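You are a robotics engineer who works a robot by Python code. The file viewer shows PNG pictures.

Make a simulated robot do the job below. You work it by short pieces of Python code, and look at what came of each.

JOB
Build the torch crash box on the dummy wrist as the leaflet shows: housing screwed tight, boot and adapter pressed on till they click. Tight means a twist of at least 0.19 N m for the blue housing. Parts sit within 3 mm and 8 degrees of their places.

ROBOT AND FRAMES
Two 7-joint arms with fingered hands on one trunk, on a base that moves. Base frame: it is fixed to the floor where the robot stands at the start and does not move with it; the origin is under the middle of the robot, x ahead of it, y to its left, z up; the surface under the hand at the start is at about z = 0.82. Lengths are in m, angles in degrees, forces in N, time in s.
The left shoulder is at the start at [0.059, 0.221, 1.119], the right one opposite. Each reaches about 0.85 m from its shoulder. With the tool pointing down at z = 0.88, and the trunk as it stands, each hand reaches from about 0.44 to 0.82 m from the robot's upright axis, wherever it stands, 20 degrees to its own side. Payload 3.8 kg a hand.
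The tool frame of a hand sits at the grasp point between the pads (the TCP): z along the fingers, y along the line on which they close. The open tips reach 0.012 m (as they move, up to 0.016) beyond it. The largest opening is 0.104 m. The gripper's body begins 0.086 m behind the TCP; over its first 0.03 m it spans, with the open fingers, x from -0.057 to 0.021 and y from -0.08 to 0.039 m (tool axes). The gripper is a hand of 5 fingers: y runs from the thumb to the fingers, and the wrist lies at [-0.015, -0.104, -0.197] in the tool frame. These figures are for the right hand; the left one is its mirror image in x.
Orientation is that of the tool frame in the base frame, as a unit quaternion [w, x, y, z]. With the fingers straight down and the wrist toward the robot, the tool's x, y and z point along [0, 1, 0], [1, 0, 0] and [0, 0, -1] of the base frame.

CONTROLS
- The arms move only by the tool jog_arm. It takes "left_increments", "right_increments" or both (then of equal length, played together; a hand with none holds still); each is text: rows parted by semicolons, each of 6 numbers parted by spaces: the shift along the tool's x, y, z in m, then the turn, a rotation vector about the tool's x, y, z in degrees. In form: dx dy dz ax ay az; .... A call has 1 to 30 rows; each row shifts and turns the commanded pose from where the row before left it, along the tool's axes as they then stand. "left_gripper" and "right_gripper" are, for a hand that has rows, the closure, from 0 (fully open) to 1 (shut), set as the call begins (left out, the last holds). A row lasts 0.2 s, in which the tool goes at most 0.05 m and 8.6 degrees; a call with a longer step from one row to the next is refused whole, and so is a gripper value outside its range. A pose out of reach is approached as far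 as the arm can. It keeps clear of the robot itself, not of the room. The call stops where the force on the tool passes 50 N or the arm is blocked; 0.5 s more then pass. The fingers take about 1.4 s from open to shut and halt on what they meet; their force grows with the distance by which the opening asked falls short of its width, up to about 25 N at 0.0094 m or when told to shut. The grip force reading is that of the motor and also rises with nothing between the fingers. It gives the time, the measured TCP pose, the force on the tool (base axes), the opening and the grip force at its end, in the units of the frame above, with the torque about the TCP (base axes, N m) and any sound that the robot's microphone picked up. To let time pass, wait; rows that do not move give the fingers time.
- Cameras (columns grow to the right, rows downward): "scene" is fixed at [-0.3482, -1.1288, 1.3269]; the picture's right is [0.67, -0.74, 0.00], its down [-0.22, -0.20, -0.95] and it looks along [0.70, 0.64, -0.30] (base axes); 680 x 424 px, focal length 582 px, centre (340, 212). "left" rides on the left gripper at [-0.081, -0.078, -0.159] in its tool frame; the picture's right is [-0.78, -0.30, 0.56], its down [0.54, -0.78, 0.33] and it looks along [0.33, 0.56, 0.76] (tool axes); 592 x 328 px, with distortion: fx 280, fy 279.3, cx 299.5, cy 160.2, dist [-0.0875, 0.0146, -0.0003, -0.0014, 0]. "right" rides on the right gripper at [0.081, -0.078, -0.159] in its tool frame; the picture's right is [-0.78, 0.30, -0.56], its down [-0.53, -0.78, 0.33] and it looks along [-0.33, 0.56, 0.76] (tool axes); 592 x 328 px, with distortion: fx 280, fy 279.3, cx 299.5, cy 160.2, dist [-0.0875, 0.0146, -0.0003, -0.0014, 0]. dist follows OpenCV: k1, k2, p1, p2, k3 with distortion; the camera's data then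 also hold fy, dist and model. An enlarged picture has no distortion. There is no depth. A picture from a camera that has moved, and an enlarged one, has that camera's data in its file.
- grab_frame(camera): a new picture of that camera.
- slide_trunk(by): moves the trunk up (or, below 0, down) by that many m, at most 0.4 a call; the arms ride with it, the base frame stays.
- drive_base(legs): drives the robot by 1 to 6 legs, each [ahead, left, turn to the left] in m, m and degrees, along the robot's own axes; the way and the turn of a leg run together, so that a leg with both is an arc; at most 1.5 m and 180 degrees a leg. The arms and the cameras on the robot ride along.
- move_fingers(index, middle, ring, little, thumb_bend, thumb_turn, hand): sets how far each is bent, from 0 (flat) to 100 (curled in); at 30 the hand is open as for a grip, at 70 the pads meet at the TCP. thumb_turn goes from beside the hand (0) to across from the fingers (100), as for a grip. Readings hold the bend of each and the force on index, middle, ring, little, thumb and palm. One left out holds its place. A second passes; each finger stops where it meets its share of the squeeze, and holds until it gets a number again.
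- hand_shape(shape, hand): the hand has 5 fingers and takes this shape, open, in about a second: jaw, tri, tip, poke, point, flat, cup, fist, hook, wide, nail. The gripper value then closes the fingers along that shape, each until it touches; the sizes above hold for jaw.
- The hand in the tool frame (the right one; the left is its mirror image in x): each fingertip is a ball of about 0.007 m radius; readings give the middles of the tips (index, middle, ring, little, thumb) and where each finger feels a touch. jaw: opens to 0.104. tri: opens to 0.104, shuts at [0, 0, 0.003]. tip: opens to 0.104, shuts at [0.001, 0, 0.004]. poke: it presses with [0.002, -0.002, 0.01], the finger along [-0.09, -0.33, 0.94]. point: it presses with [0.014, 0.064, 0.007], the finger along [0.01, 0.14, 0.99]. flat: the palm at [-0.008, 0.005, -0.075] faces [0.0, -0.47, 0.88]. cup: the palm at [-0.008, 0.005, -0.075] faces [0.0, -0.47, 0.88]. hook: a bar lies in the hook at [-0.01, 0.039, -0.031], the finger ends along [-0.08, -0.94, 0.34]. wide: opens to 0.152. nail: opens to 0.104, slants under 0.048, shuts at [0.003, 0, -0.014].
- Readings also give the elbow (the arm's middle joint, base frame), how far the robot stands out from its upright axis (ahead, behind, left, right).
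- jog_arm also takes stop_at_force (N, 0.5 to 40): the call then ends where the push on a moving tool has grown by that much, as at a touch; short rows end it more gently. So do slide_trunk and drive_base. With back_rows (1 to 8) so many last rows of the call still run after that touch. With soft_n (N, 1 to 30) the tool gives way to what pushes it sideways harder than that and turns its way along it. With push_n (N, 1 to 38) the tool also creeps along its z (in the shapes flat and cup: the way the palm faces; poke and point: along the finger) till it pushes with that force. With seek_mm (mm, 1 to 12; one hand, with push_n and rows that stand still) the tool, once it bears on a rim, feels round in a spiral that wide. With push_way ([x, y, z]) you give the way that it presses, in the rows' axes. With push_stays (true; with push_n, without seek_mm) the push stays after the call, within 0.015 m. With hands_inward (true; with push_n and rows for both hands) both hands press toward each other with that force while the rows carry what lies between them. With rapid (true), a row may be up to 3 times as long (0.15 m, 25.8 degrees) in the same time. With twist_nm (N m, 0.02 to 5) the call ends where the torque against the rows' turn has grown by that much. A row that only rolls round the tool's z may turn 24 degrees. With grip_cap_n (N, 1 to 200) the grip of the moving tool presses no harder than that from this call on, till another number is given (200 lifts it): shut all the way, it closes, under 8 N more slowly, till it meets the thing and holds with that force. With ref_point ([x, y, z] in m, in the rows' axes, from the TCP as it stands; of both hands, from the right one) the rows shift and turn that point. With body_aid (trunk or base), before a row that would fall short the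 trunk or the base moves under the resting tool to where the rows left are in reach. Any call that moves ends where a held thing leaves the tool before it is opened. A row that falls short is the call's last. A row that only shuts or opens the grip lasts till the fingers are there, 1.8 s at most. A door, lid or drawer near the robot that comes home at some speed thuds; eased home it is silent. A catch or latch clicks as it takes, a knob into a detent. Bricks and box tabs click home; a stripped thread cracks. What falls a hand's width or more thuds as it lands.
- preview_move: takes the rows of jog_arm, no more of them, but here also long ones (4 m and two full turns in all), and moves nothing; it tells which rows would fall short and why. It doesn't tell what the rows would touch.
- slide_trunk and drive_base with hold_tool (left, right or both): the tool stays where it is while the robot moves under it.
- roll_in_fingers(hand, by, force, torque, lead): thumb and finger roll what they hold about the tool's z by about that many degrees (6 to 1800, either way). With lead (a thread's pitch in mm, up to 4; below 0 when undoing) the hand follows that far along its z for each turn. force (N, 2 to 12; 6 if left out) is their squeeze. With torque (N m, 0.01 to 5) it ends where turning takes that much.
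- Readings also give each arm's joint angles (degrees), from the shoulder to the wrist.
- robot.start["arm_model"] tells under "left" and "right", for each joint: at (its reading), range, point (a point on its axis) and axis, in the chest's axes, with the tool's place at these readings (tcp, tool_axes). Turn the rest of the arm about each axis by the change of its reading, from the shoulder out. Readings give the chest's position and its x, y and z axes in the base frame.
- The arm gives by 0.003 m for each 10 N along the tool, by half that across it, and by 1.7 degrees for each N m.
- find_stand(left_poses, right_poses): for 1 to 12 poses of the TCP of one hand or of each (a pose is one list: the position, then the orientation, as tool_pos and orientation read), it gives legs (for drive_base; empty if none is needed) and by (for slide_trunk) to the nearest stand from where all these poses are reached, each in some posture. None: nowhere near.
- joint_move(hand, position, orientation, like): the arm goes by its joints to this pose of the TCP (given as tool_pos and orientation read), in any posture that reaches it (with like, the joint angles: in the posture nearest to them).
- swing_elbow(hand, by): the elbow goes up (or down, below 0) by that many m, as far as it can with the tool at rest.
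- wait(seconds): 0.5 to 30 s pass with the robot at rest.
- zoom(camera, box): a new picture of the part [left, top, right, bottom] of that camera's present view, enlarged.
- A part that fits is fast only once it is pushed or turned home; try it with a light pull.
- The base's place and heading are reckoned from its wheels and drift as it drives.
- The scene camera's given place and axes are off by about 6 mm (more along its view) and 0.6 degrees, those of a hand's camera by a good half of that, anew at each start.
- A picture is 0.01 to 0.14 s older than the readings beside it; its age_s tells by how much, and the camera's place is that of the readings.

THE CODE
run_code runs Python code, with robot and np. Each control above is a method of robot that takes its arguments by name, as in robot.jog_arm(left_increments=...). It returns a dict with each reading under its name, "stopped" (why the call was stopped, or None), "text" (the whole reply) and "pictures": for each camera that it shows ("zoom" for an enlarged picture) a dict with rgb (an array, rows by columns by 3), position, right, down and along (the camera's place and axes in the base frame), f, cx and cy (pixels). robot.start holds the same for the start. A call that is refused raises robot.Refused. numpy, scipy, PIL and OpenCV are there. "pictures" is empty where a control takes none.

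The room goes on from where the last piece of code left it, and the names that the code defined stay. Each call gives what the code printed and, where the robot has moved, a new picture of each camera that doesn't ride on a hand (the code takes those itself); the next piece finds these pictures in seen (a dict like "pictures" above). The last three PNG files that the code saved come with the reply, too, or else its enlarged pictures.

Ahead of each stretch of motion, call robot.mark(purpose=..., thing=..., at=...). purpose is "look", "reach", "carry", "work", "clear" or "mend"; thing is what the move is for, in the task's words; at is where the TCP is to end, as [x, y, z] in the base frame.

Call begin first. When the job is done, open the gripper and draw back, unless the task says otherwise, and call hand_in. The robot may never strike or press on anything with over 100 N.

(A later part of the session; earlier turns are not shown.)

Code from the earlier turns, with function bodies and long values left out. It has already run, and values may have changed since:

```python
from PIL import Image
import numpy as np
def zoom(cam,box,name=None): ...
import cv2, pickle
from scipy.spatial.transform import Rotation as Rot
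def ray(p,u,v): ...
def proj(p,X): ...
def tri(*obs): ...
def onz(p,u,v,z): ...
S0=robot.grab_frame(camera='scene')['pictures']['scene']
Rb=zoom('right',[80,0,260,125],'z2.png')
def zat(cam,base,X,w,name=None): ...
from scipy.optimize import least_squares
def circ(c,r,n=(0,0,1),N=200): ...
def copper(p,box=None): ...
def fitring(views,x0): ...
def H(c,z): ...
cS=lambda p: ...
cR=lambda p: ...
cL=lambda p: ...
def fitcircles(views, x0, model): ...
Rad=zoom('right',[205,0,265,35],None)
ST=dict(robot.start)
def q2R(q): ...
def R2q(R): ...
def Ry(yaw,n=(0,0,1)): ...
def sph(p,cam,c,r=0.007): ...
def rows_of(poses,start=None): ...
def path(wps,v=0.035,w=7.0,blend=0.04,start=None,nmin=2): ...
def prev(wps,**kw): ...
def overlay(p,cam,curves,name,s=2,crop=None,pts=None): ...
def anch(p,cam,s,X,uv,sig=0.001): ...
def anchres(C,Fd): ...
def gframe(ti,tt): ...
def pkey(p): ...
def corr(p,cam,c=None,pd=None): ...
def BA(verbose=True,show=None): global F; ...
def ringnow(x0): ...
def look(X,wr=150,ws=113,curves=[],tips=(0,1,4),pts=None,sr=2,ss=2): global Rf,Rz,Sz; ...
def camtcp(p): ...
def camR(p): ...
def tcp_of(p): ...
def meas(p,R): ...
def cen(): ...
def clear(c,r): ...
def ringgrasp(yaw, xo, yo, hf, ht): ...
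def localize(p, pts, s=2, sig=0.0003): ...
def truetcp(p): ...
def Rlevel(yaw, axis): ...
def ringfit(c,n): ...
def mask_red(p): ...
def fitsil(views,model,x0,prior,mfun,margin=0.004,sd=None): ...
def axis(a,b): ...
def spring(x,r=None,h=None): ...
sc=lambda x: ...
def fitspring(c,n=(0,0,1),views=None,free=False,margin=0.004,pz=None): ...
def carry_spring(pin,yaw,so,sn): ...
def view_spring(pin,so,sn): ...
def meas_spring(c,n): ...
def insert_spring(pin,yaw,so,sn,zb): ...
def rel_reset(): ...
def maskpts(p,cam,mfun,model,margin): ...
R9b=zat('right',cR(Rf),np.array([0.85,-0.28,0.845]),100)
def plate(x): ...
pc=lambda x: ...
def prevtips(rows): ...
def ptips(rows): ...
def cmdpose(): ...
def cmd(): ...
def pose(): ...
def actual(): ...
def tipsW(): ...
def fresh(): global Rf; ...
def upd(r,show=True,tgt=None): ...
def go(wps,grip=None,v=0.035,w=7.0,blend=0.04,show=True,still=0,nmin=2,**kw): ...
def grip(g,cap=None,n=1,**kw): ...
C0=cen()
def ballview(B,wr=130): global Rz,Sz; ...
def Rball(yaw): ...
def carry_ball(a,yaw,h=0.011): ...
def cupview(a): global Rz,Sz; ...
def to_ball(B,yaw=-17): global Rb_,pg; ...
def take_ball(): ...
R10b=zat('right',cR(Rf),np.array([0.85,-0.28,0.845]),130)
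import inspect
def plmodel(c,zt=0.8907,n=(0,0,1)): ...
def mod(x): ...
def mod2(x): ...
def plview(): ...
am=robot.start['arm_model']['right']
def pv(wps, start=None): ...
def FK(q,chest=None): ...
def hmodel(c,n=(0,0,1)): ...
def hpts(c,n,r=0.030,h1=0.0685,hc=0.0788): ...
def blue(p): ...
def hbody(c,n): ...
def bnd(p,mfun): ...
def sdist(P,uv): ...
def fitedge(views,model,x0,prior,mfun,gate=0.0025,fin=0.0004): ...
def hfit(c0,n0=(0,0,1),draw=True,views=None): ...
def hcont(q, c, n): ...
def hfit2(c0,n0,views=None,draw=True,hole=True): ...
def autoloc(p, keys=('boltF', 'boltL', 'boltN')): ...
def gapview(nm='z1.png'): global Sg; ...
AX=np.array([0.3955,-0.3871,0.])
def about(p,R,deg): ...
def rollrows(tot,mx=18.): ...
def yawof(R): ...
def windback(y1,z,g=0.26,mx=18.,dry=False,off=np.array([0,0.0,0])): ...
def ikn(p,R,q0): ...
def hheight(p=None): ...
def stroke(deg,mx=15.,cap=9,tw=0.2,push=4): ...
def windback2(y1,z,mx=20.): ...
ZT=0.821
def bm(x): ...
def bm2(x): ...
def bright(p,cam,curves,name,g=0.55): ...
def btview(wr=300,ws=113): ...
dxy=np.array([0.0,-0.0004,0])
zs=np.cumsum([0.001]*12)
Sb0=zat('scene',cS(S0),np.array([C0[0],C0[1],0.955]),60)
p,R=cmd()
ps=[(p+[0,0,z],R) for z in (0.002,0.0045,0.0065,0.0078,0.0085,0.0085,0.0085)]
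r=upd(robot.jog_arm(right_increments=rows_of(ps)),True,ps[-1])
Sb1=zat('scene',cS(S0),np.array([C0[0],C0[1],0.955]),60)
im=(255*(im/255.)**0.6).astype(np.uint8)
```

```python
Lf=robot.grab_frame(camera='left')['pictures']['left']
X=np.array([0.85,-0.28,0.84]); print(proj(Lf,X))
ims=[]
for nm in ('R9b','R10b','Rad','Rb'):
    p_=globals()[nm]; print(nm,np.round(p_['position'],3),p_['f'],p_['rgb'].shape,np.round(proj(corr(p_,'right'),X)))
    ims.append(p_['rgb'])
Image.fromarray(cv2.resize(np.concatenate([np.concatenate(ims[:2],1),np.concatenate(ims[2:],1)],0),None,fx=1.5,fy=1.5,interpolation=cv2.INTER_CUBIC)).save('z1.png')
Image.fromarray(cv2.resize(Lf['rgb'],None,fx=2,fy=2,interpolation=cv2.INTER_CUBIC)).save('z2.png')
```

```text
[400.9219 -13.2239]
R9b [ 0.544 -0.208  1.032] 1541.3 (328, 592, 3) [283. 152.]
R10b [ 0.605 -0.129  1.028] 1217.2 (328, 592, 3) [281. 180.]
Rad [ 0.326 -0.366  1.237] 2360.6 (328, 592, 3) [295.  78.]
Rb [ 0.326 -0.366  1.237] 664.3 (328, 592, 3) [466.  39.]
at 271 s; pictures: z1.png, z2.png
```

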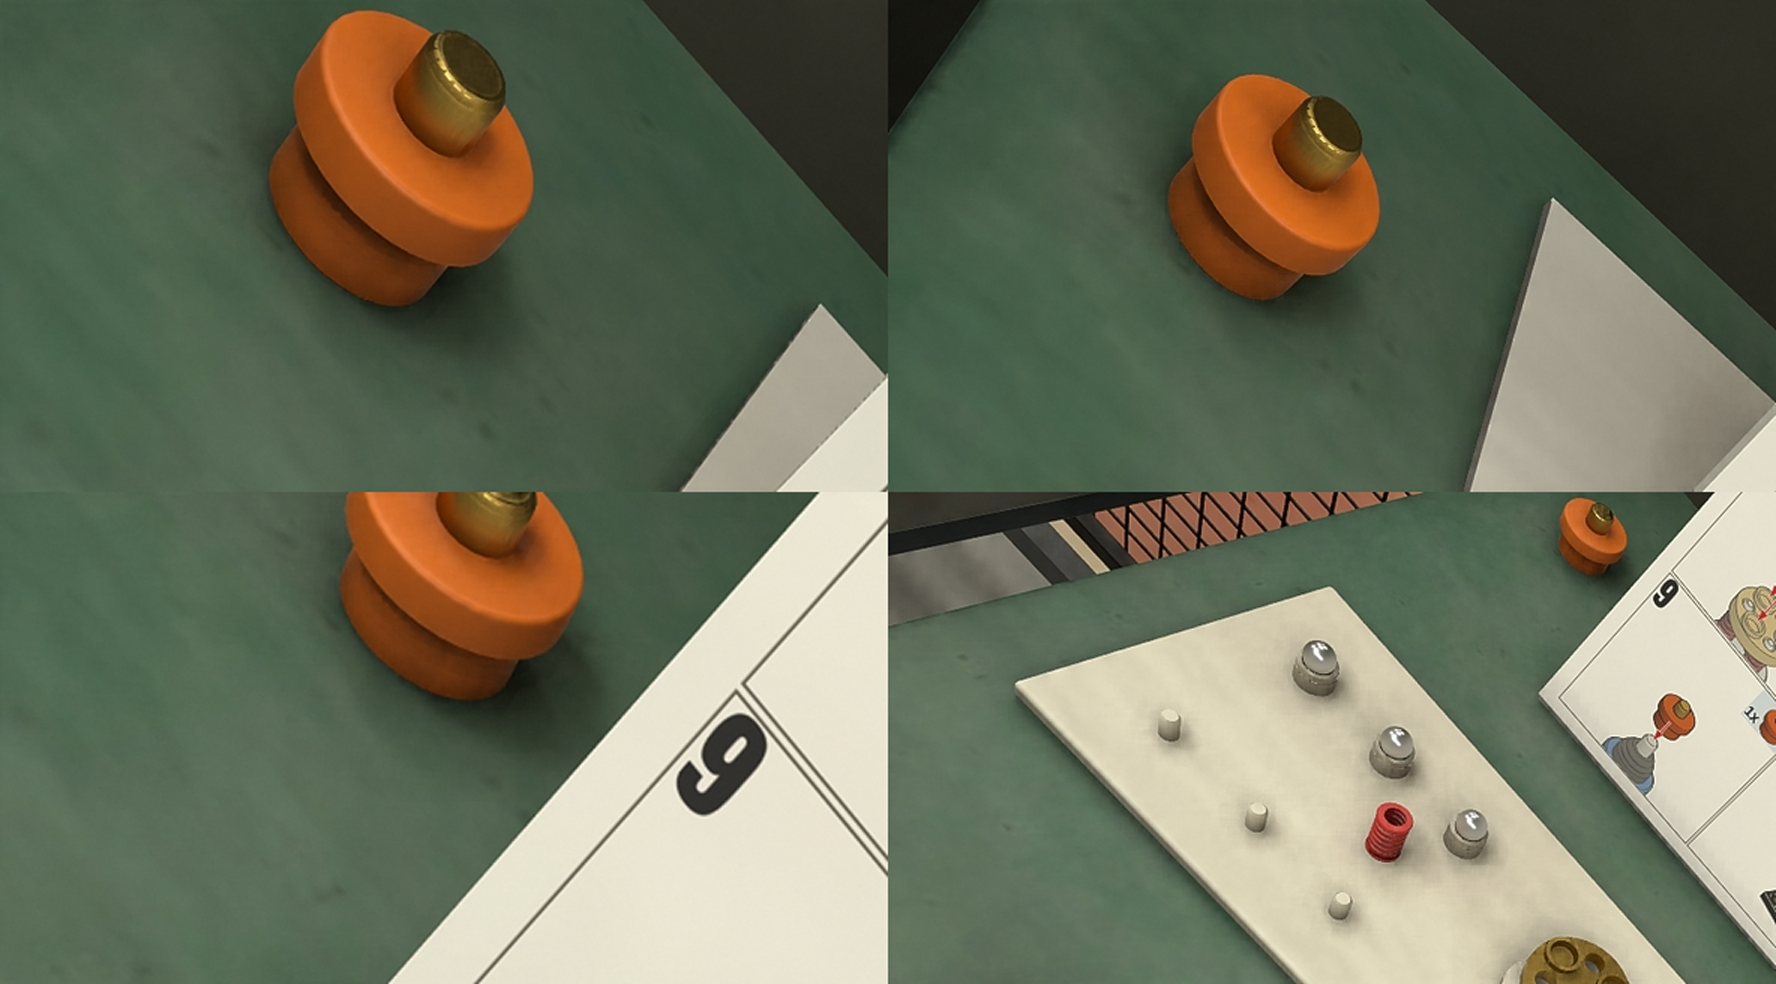

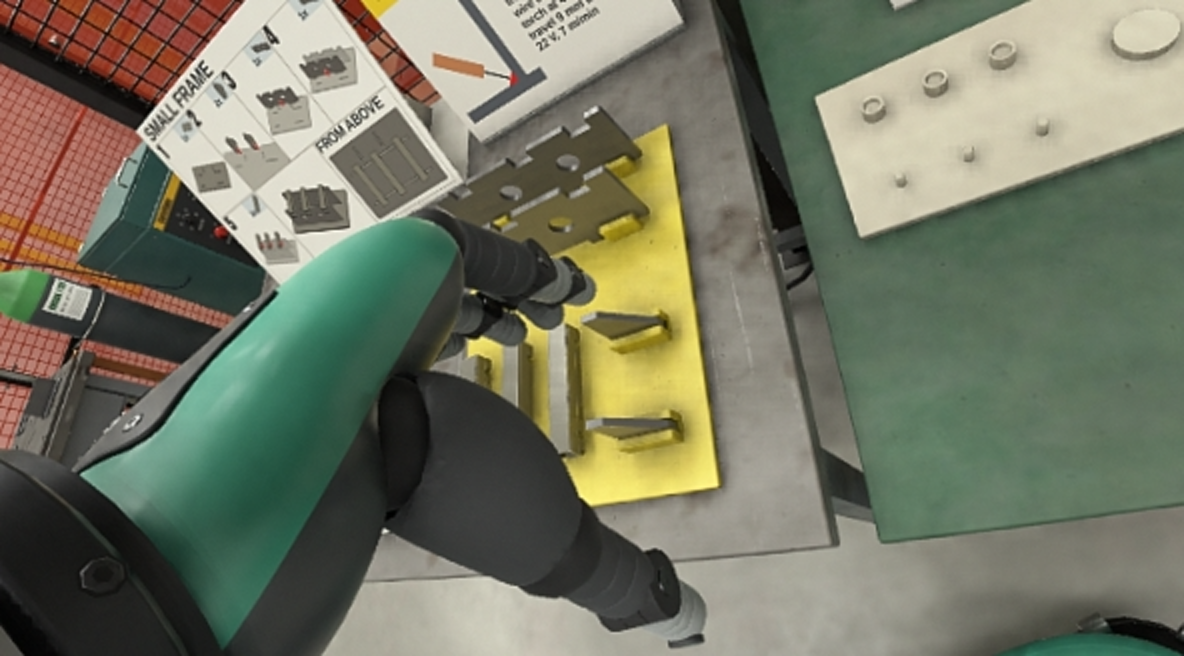

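```python
def adm(x):
    cx,cy,r0,h1,r1,h2,h3,rs=x
    return [((cx,cy,ZT),r0,(0,0,1)),((cx,cy,ZT+h1),r1,(0,0,1)),((cx,cy,ZT+h2),r1-0.0003,(0,0,1)),((cx,cy,ZT+h3),rs,(0,0,1))]
views=[(R9b,'right',1.5,{0:[(270,180),(290,235),(340,283),(395,306)],1:[(295,110),(320,170),(380,232),(455,266)],2:[(322,60),(335,115),(385,175),(450,218),(490,228),(370,10),(533,180)],3:[(438,45),(472,31),(501,80),(475,95)]}),
 (R10b,'right',1.5,{0:[(282,205),(305,255),(345,290),(375,299)],1:[(304,150),(325,205),(380,260),(425,275)],2:[(329,110),(340,165),(390,222),(450,250),(365,75),(491,205)],3:[(421,108),(440,96),(472,135),(450,150)]}),
 (Rad,'right',1.5,{0:[(340,98),(370,155),(420,193),(470,208)],1:[(347,40),(385,105),(450,155),(510,168)],2:[(372,20),(400,72),(460,120),(530,135),(583,85)]})]
x,rms=fitcircles(views,np.array([0.85,-0.285,0.016,0.02,0.021,0.03,0.044,0.006]),adm); print(np.round(x,4),rms); AD=x.copy()
ims=[overlay(p_,'right',[circ(*m) for m in adm(x)],None,s=1.5) for p_ in (R9b,R10b,Rad,Rb)]
Image.fromarray(np.concatenate([np.concatenate(ims[:2],1),np.concatenate(ims[2:],1)],0)).save('z1.png')
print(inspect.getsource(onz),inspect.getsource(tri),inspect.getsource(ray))
Sl=zoom('scene',[360,105,680,320],None); Image.fromarray(cv2.resize(Sl['rgb'],None,fx=2,fy=2,interpolation=cv2.INTER_CUBIC)).save('z2.png')
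```

```text
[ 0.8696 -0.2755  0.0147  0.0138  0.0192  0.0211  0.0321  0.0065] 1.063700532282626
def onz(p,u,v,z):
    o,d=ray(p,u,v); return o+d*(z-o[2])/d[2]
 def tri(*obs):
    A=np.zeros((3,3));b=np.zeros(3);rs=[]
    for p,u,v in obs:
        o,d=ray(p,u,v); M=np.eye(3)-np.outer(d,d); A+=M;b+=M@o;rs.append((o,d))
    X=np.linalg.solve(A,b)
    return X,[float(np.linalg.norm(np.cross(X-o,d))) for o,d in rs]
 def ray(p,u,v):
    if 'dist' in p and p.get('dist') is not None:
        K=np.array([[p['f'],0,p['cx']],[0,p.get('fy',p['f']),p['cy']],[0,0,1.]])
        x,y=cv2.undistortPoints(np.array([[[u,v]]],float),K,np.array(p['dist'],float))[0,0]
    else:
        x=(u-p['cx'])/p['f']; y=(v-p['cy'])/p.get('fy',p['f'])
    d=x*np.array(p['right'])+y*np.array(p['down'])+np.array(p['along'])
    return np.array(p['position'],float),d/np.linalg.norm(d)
at 271 s; pictures: z1.png, z2.png
```

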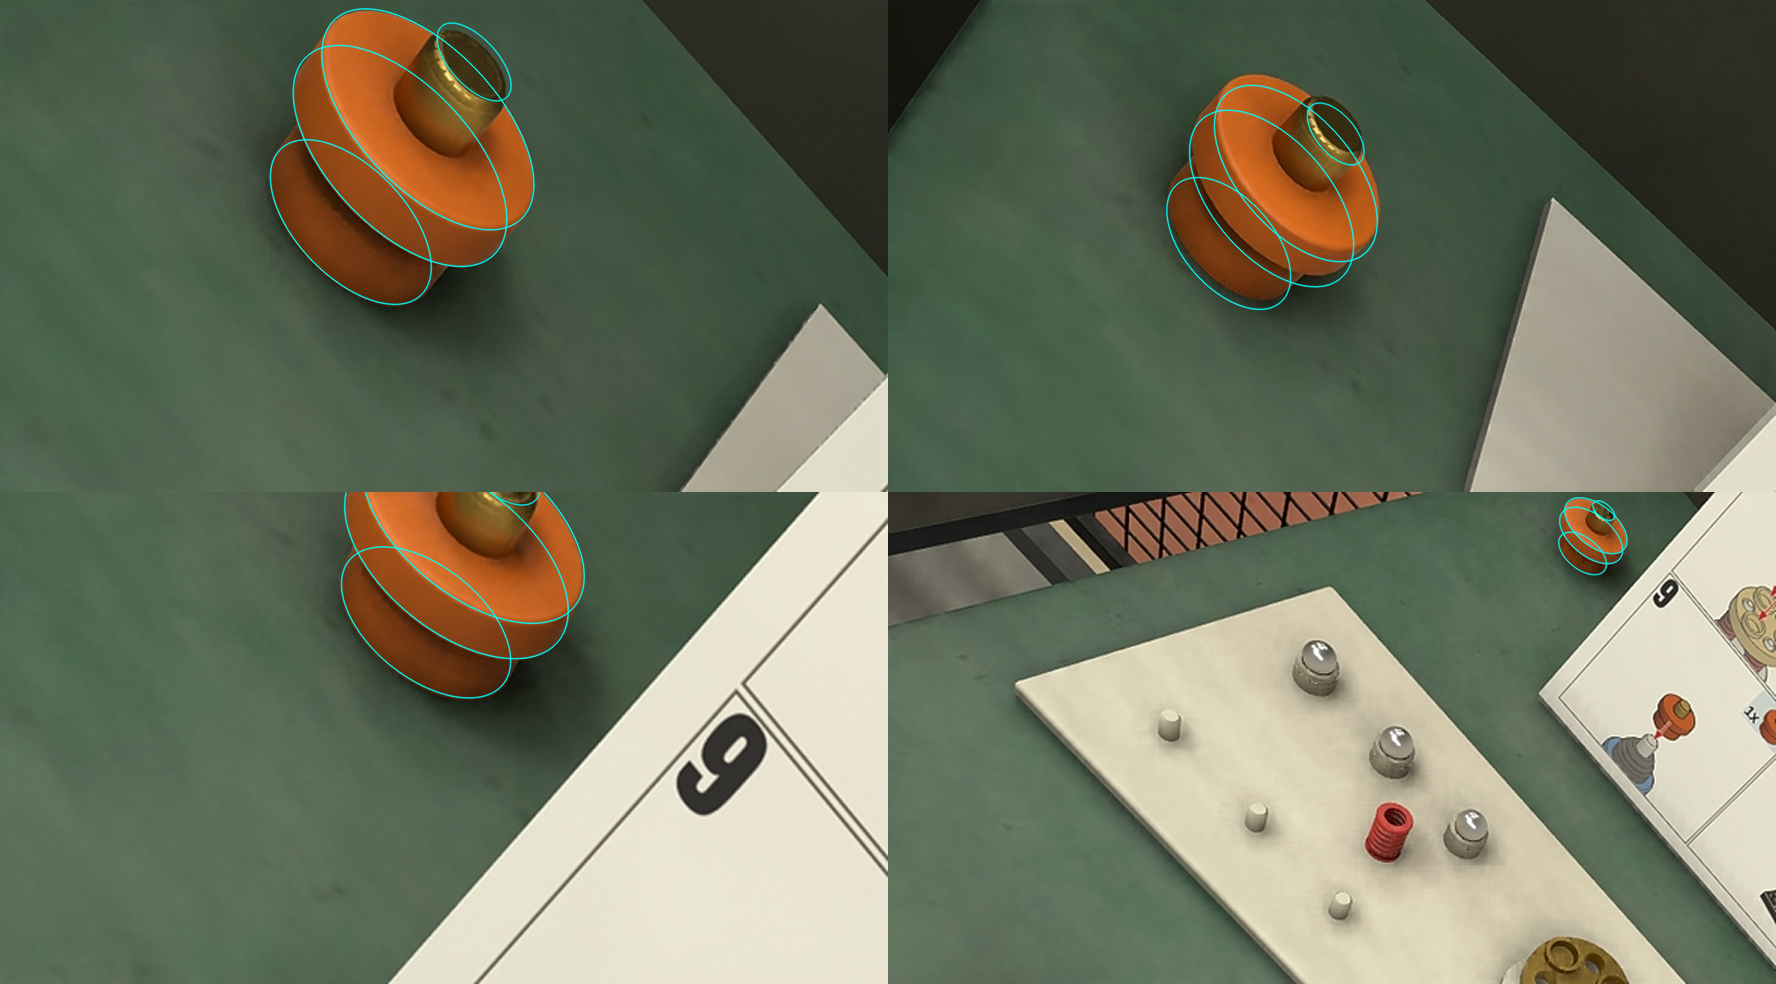

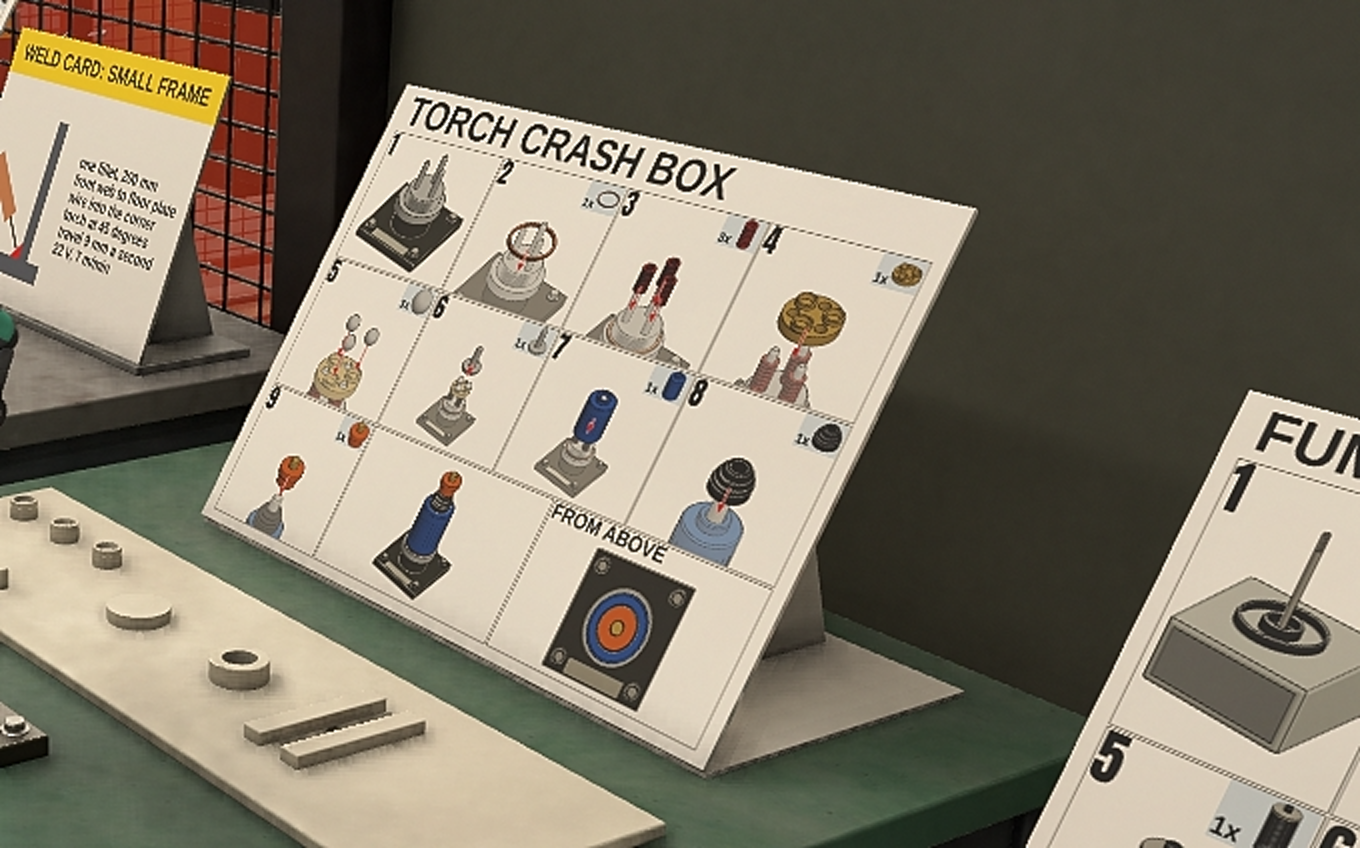

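```python
q=corr(Sl,'scene')
LL=onz(q,101,258,0.826); LR=onz(q,351.5,384.5,0.826); e=(LR-LL)/np.linalg.norm(LR-LL)
def onplane(q,u,v,P0,n):
    o,d=ray(q,u,v); return o+d*((P0-o)@n)/(d@n)
UL=onplane(q,203.5,42,LL,e); UR=onplane(q,487.5,104,LR,e)
print('LL',LL,'LR',LR,'UL',UL,'UR',UR,'foot',onz(q,481.5,345,0.824),'table back',onz(q,415,305.5,ZT),onz(q,542.5,357.5,ZT))
q=corr(R10b,'right'); print('table back (hand cam)',onz(q,(1425-888)/1.5,0,ZT),onz(q,888/1.5,330/1.5,ZT),'left edge',onz(q,0,133/1.5,ZT),onz(q,92/1.5,0,ZT),'foot corner',onz(q,(1553-888)/1.5,198/1.5,0.824))
Rf=robot.grab_frame(camera='right')['pictures']['right']
Image.fromarray(cv2.resize(Rf['rgb'],None,fx=2,fy=2,interpolation=cv2.INTER_CUBIC)).save('z1.png')
def quat(R):
    x,y,z,w=Rot.from_matrix(R).as_quat(); return [float(w),float(x),float(y),float(z)]
def Rlean(yaw,lean): return Ry(yaw)@Rot.from_euler('x',-lean,degrees=True).as_matrix()
print(Rlean(0,10)[:,2])
for yaw in (-20,0):
  for lean in (0,10,20,30):
    Rg=Rlean(yaw,lean); r=robot.find_stand(right_poses=[[AD[0],AD[1],0.842]+quat(Rg),[AD[0],AD[1],0.885]+quat(Rg)]); print(yaw,lean,r['text'][:200].replace('\n',' | '))
```

```text
LL [ 0.7451 -0.3087  0.826 ] LR [ 0.625  -0.7052  0.826 ] UL [ 0.888  -0.352   1.0863] UR [ 0.7695 -0.749   1.0853] foot [ 0.8065 -0.7626  0.824 ] table back [ 0.8717 -0.663   0.821 ] [ 0.8245 -0.8186  0.821 ]
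table back (hand cam) [ 0.9807 -0.3296  0.821 ] [ 0.9447 -0.4478  0.821 ] left edge [ 0.8514 -0.2045  0.821 ] [ 0.8952 -0.2181  0.821 ] foot corner [ 0.9359 -0.3644  0.824 ]
[ 0.1736  0.     -0.9848]
-20 0 legs: [[0.075, -0.075, 0.0], [0.0, 0.0, 30.0]] | by: -0.1
-20 10 legs: [[0.075, 0.0, 0.0], [0.0, 0.0, 30.0]] | by: -0.1
-20 20 legs: [[0.075, 0.0, 0.0], [0.0, 0.0, 15.0]] | by: -0.1
-20 30 legs: [[0.075, 0.0, 0.0], [0.0, 0.0, 15.0]] | by: -0.1
0 0 legs: [[0.075, -0.075, 0.0], [0.0, 0.0, 30.0]] | by: -0.1
0 10 legs: [[0.075, -0.075, 0.0], [0.0, 0.0, 15.0]] | by: -0.1
0 20 legs: [[0.075, 0.0, 0.0], [0.0, 0.0, 15.0]] | by: -0.1
0 30 legs: [[0.075, -0.075, 0.0]] | by: -0.1
at 271 s; pictures: scene, z1.png
```

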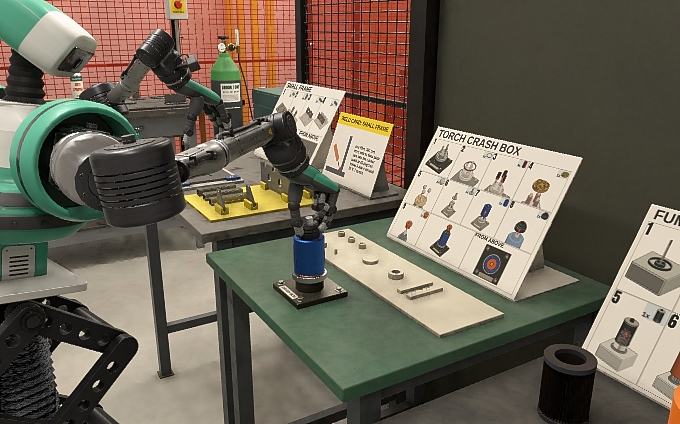

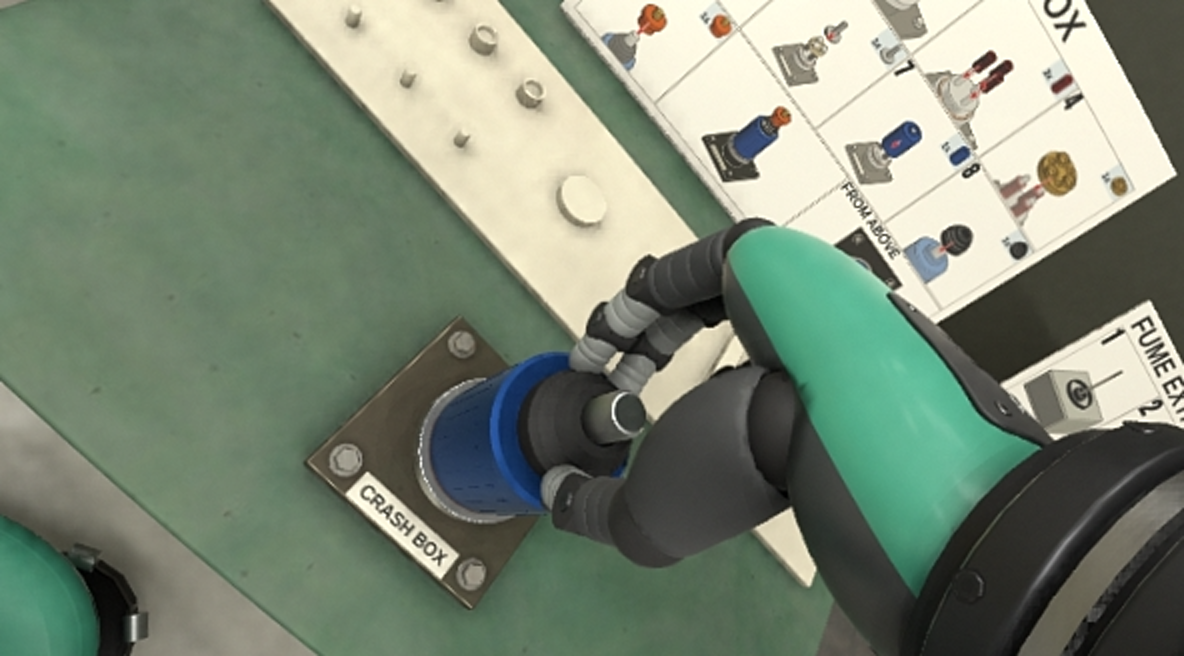

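```python
cp0,ca0=np.array([0.0211,-0.0011,1.1249]),np.array([[0.9848,0,-0.1736],[0,1,0],[0.1736,0,0.9848]]).T
def chest(dx,dy,th,dz=0):
    Q=Rot.from_euler('z',th,degrees=True).as_matrix(); return Q@cp0+[dx,dy,dz],Q@ca0
def ikc(p,R,q0,ch,wq=0.02):
    lo=np.array([r[0] for r in am['range']])+3; hi=np.array([r[1] for r in am['range']])-3; q0=np.clip(q0,lo+.1,hi-.1)
    def res(q):
        T=FK(q,ch); return np.concatenate([(T[:3,3]-p)*1000,np.degrees(Rot.from_matrix(T[:3,:3].T@R).as_rotvec())*3,(q-q0)*wq])
    s=least_squares(res,q0,bounds=(lo,hi)); return s.x,np.abs(s.fun[:6]).max()
A3=np.array([AD[0],AD[1],0.842]); q0=np.array([85,45,-90,60,50,-60,65.])
for dx,dy,th in ((0,0,0),(0,0,20),(0,0,30),(0,0,40),(0.04,0,20),(0.04,0,30),(0.08,0,0),(0.08,0,20)):
    out=[]
    for yaw,lean in ((-17,0),(-30,0),(-30,10),(-30,20)):
        q,e=ikc(A3,Rlean(yaw,lean),q0,chest(dx,dy,th)); out.append('%d/%d: e%.1f J4 %.0f J6 %.0f'%(yaw,lean,e,q[3],q[5]))
    q,e=ikc(np.array([AX[0],AX[1],1.0]),Ry(-10),np.array([87,108,-64,131,85,-67,29.]),chest(dx,dy,th))
    print((dx,dy,th),' | '.join(out),' || fixture',np.round(q),round(e,1))
q=cS(S0); print('table corners',onz(q,207,254,ZT),onz(q,345,390,ZT))
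Sf=zoom('scene',[0,200,360,424],None); Image.fromarray(cv2.resize(Sf['rgb'],None,fx=2,fy=2,interpolation=cv2.INTER_CUBIC)).save('z1.png')
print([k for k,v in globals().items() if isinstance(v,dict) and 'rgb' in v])
Image.fromarray(np.concatenate([cv2.resize(robot.start['pictures'][k]['rgb'],None,fx=2,fy=2,interpolation=cv2.INTER_CUBIC) for k in ('left','right')],0)).save('z2.png')
```

```text
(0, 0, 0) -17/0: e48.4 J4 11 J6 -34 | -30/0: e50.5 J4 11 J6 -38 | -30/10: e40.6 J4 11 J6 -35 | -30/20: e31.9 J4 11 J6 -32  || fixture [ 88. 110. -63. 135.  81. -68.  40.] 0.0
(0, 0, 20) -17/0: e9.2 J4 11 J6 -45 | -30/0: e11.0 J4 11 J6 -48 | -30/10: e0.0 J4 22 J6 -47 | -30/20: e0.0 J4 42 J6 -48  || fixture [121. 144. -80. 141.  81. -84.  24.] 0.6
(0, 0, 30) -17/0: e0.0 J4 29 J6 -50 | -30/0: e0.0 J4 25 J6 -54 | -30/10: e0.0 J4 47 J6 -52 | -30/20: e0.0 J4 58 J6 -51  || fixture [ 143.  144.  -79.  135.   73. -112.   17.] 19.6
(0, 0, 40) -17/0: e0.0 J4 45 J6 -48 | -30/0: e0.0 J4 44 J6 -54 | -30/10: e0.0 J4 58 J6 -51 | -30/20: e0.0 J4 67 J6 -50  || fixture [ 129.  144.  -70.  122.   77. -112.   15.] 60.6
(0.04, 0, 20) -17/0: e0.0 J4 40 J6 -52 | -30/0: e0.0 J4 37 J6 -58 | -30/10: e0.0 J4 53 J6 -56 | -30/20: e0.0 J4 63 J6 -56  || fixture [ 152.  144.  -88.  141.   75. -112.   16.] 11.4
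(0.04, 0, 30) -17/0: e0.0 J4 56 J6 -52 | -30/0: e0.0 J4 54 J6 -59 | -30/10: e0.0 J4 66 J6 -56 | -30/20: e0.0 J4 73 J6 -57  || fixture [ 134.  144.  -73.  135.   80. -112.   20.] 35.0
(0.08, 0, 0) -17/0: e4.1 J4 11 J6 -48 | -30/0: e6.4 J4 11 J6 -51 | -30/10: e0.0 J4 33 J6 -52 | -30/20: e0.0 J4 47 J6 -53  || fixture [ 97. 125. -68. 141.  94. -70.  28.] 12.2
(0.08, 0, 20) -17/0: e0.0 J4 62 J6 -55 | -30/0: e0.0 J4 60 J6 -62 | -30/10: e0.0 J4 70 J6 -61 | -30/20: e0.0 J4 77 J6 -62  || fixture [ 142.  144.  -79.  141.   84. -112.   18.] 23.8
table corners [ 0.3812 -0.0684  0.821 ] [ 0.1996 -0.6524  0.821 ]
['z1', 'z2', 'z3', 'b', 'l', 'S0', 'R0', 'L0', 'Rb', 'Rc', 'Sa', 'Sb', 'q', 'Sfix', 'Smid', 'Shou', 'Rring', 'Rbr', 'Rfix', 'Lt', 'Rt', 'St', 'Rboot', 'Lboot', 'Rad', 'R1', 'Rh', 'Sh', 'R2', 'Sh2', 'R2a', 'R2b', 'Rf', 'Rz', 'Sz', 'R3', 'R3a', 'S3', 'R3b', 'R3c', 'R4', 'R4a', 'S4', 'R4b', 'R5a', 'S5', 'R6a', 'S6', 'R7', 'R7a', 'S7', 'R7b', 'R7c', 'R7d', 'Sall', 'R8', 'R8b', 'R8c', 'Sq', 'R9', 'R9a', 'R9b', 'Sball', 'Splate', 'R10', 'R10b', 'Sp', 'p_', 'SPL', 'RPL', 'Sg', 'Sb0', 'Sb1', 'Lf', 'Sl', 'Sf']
at 271 s; pictures: z1.png, z2.png
```

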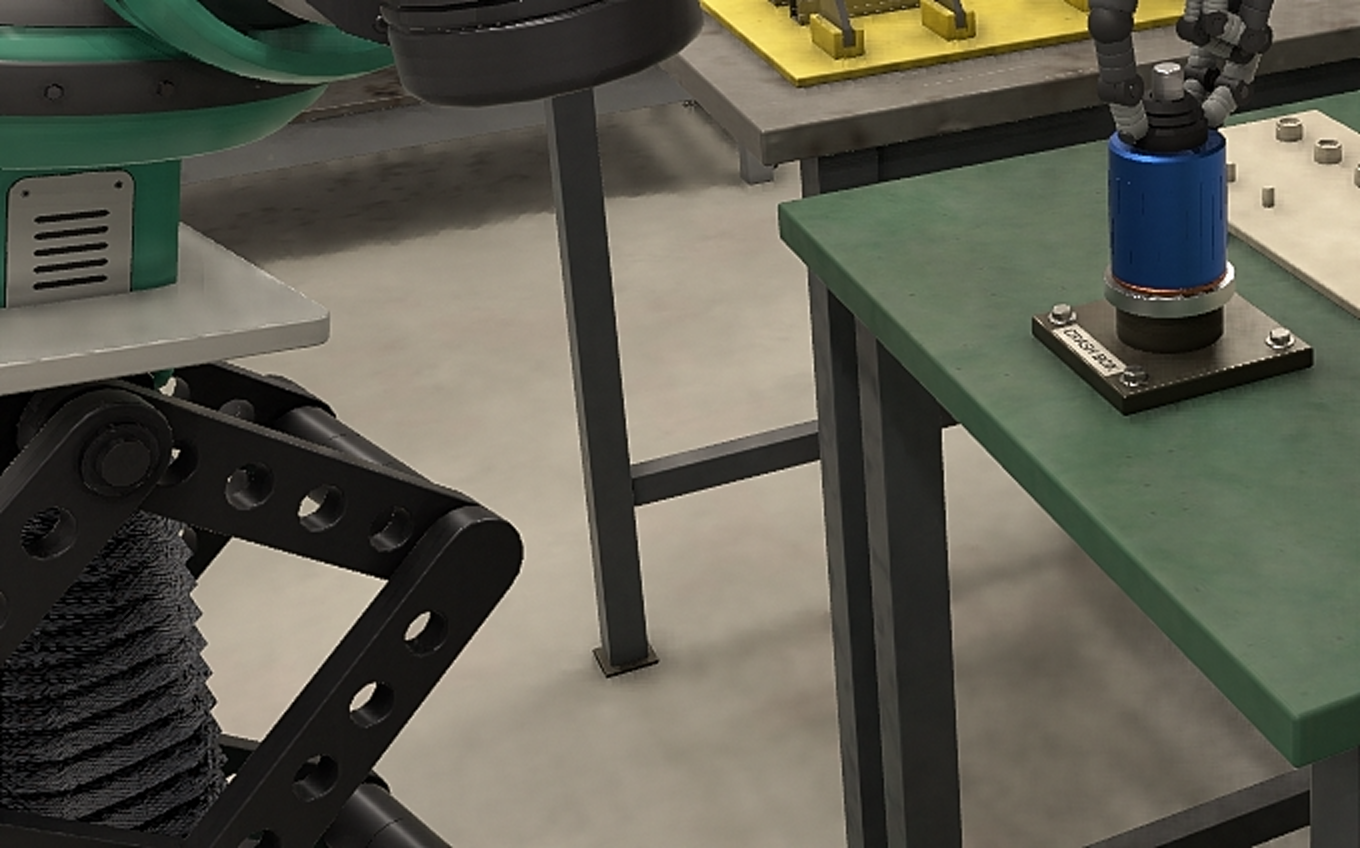

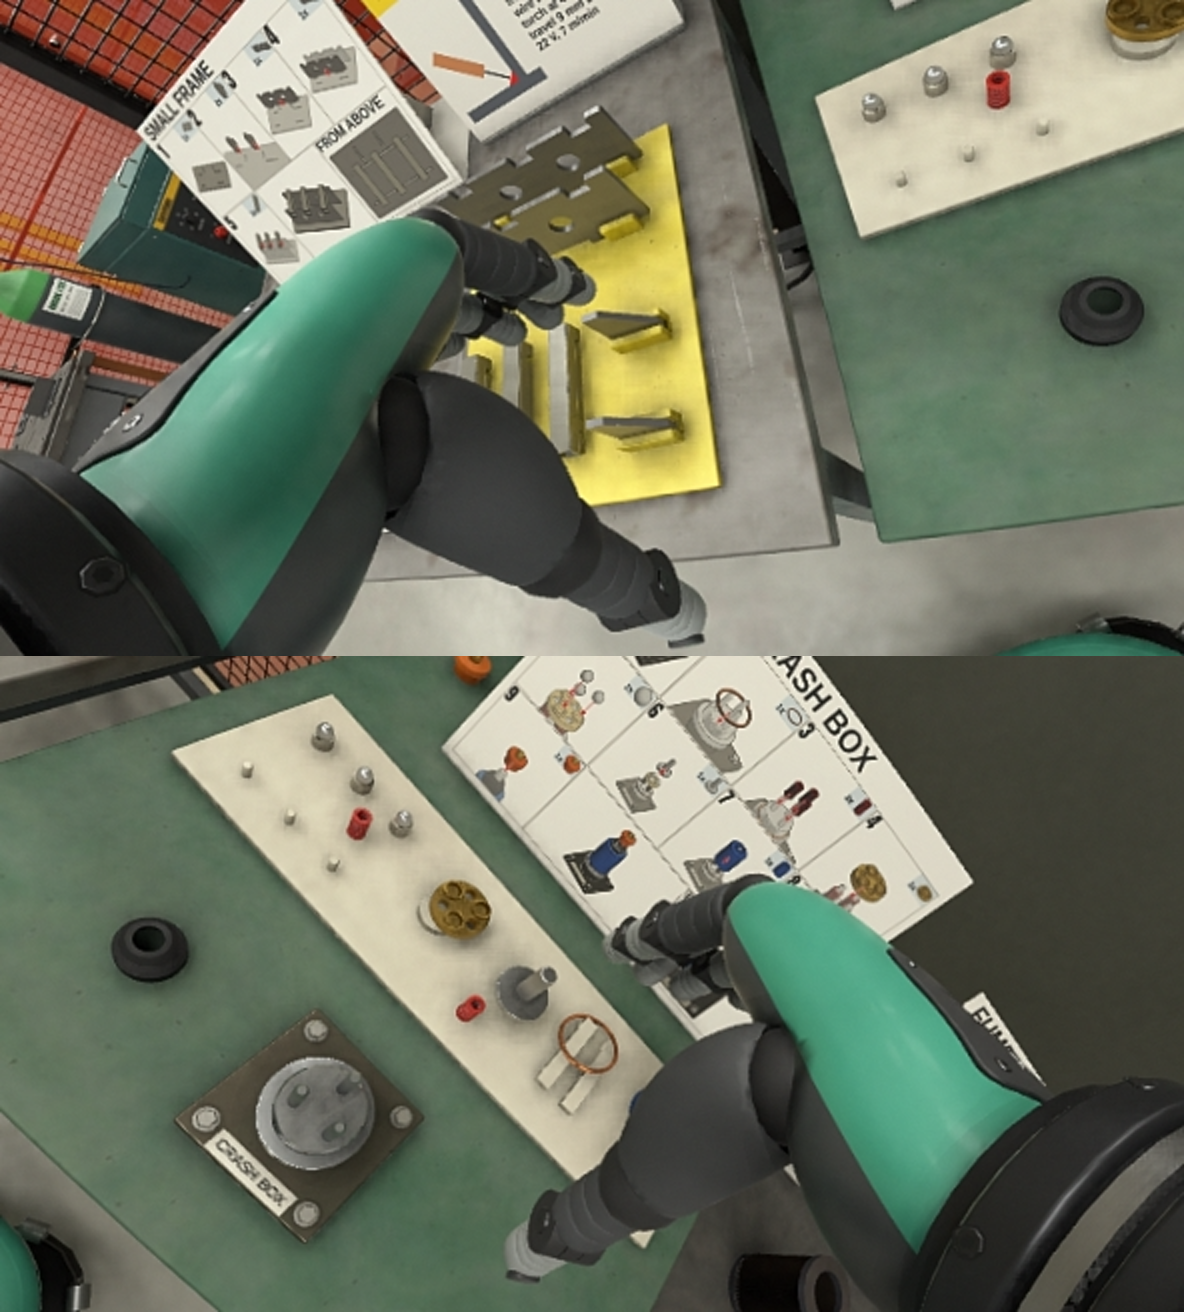

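```python
def drect(P,A,B,C):
    e1=B-A; e2=C-A; l1,l2=np.linalg.norm(e1),np.linalg.norm(e2); e1=e1/l1; e2=e2/l2; d=P-A
    a=np.clip(d@e1,0,l1); b=np.clip(d@e2,0,l2); return np.linalg.norm(d-a[:,None]*e1-b[:,None]*e2,axis=1)
def boxpts(lo,hi,n=5): return np.array([[x,y,z] for x in np.linspace(lo[0],hi[0],n) for y in np.linspace(lo[1],hi[1],9) for z in np.linspace(lo[2],hi[2],n)])
HP=np.concatenate([boxpts([-0.058,-0.08,-0.12],[0.024,0.04,-0.086]),boxpts([-0.058,-0.02,-0.09],[0.02,0.05,-0.02]),boxpts([-0.02,-0.045,-0.07],[0.02,0.06,0.012]),boxpts([-0.06,-0.12,-0.2],[0.03,-0.02,-0.12])])
def clr(p,R): return float(drect(p+HP@R.T,LL,LR,UL).min())
for yaw in (-10,-17,-25,-32,-40):
    print(yaw,[round(clr(A3+[0,0,h],Ry(yaw)),3) for h in (0,0.02,0.04,0.06,0.1)],[round(clr(A3+[-0.957*s,0.29*s,0.045],Ry(yaw)),3) for s in (0.03,0.06,0.1,0.15)])
# the weld card on the neighbouring table: its right corners from scene + left camera
Sw=cS(S0); Lq=corr(Lf,'left') if 'left' in str(inspect.getsource(corr)) else Lf
print('weld card lower right',tri((Sw,372,192),(Lf,683/2,24/2)))
print('weld card lower left ',onz(Lf,478/2,141/2,0.83))
W0=tri((Sw,372,192),(Lf,683/2,24/2))[0]; print('upper right',onplane(Sw,394,122,W0,e))
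def elbow_of(q,ch):
    P=np.array(am['point']); A=np.array(am['axis']); T=np.eye(4)
    for i in range(3):
        Ri=Rot.from_rotvec(A[i]/np.linalg.norm(A[i])*np.radians(q[i]-am['at'][i])).as_matrix(); Ti=np.eye(4); Ti[:3,:3]=Ri; Ti[:3,3]=P[i]-Ri@P[i]; T=T@Ti
    return ch[0]+ch[1]@(T[:3,:3]@P[3]+T[:3,3])
print(elbow_of(ST['right_joint angles'],chest(0,0,0)),ST['right_elbow'])
for th,dx in ((35,0.0),(32,0.02),(40,0)):
    ch=chest(dx,0,th); q=np.array([88,108,-63,131,87,-70,28.]); T=FK(q,ch); p0=T[:3,3]; R0_=T[:3,:3]
    ps=path([(np.array([0.72,-0.205,0.93]),Ry(-20)),(A3+[0,0,0.04],Ry(-28)),(A3,Ry(-28))],v=0.03,start=(p0,R0_))
    print(th,dx)
    for i,(p_,R_) in enumerate(ps):
        q,e_=ikc(p_,R_,q,ch); el=elbow_of(q,ch)
        if i%3==0 or i==len(ps)-1: print('  ',np.round(p_,3),np.round(q),round(e_,1),'elbow',np.round(el,3),'d_fix %.3f'%np.linalg.norm(el-[AX[0],AX[1],0.978]),'clr %.3f'%clr(p_,R_))
```

```text
-10 [0.004, 0.005, 0.006, 0.008, 0.008] [0.008, 0.009, 0.014, 0.031]
-17 [0.008, 0.008, 0.01, 0.01, 0.01] [0.01, 0.01, 0.01, 0.034]
-25 [0.012, 0.013, 0.011, 0.009, 0.007] [0.007, 0.005, 0.005, 0.04]
-32 [0.015, 0.013, 0.01, 0.008, 0.003] [0.002, 0.002, 0.003, 0.036]
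-40 [0.017, 0.012, 0.009, 0.005, 0.002] [0.0, 0.002, 0.012, 0.032]
weld card lower right (array([ 0.8629, -0.1615,  0.8809]), [0.006594992844895409, 0.006594992844895432])
weld card lower left  [1.023  0.1368 0.83  ]
Traceback (most recent call last):
  File "code146", line 13, in <module>
    W0=tri((Sw,372,192),(Lf,683/2,24/2))[0]; print('upper right',onplane(Sw,394,122,W0,e))
                                                                 ~~~~~~~^^^^^^^^^^^^^^^^^
  File "code144", line 4, in onplane
    o,d=ray(q,u,v); return o+d*((P0-o)@n)/(d@n)
                                ~~~~~~^~
ValueError: matmul: Input operand 1 does not have enough dimensions (has 0, gufunc core with signature (n?,k),(k,m?)->(n?,m?) requires 1)
at 271 s; pictures: none, as the robot has not moved
```

```python
Sw=zoom('scene',[290,90,450,240],None); Lw=zoom('left',[170,0,450,155],None)
Image.fromarray(cv2.resize(Sw['rgb'],None,fx=2,fy=2,interpolation=cv2.INTER_CUBIC)).save('z1.png')
Image.fromarray(cv2.resize(Lw['rgb'],None,fx=2,fy=2,interpolation=cv2.INTER_CUBIC)).save('z2.png')
for nm in ('R9','R10'): print(nm,globals()[nm]['position'])
Image.fromarray(np.concatenate([cv2.resize(globals()[k]['rgb'],None,fx=2,fy=2,interpolation=cv2.INTER_CUBIC) for k in ('R9','R10')],0)).save('z3.png')
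```

```text
R9 [ 0.5437 -0.2084  1.0316]
R10 [ 0.6051 -0.1287  1.0279]
at 271 s; pictures: z1.png, z2.png, z3.png
```

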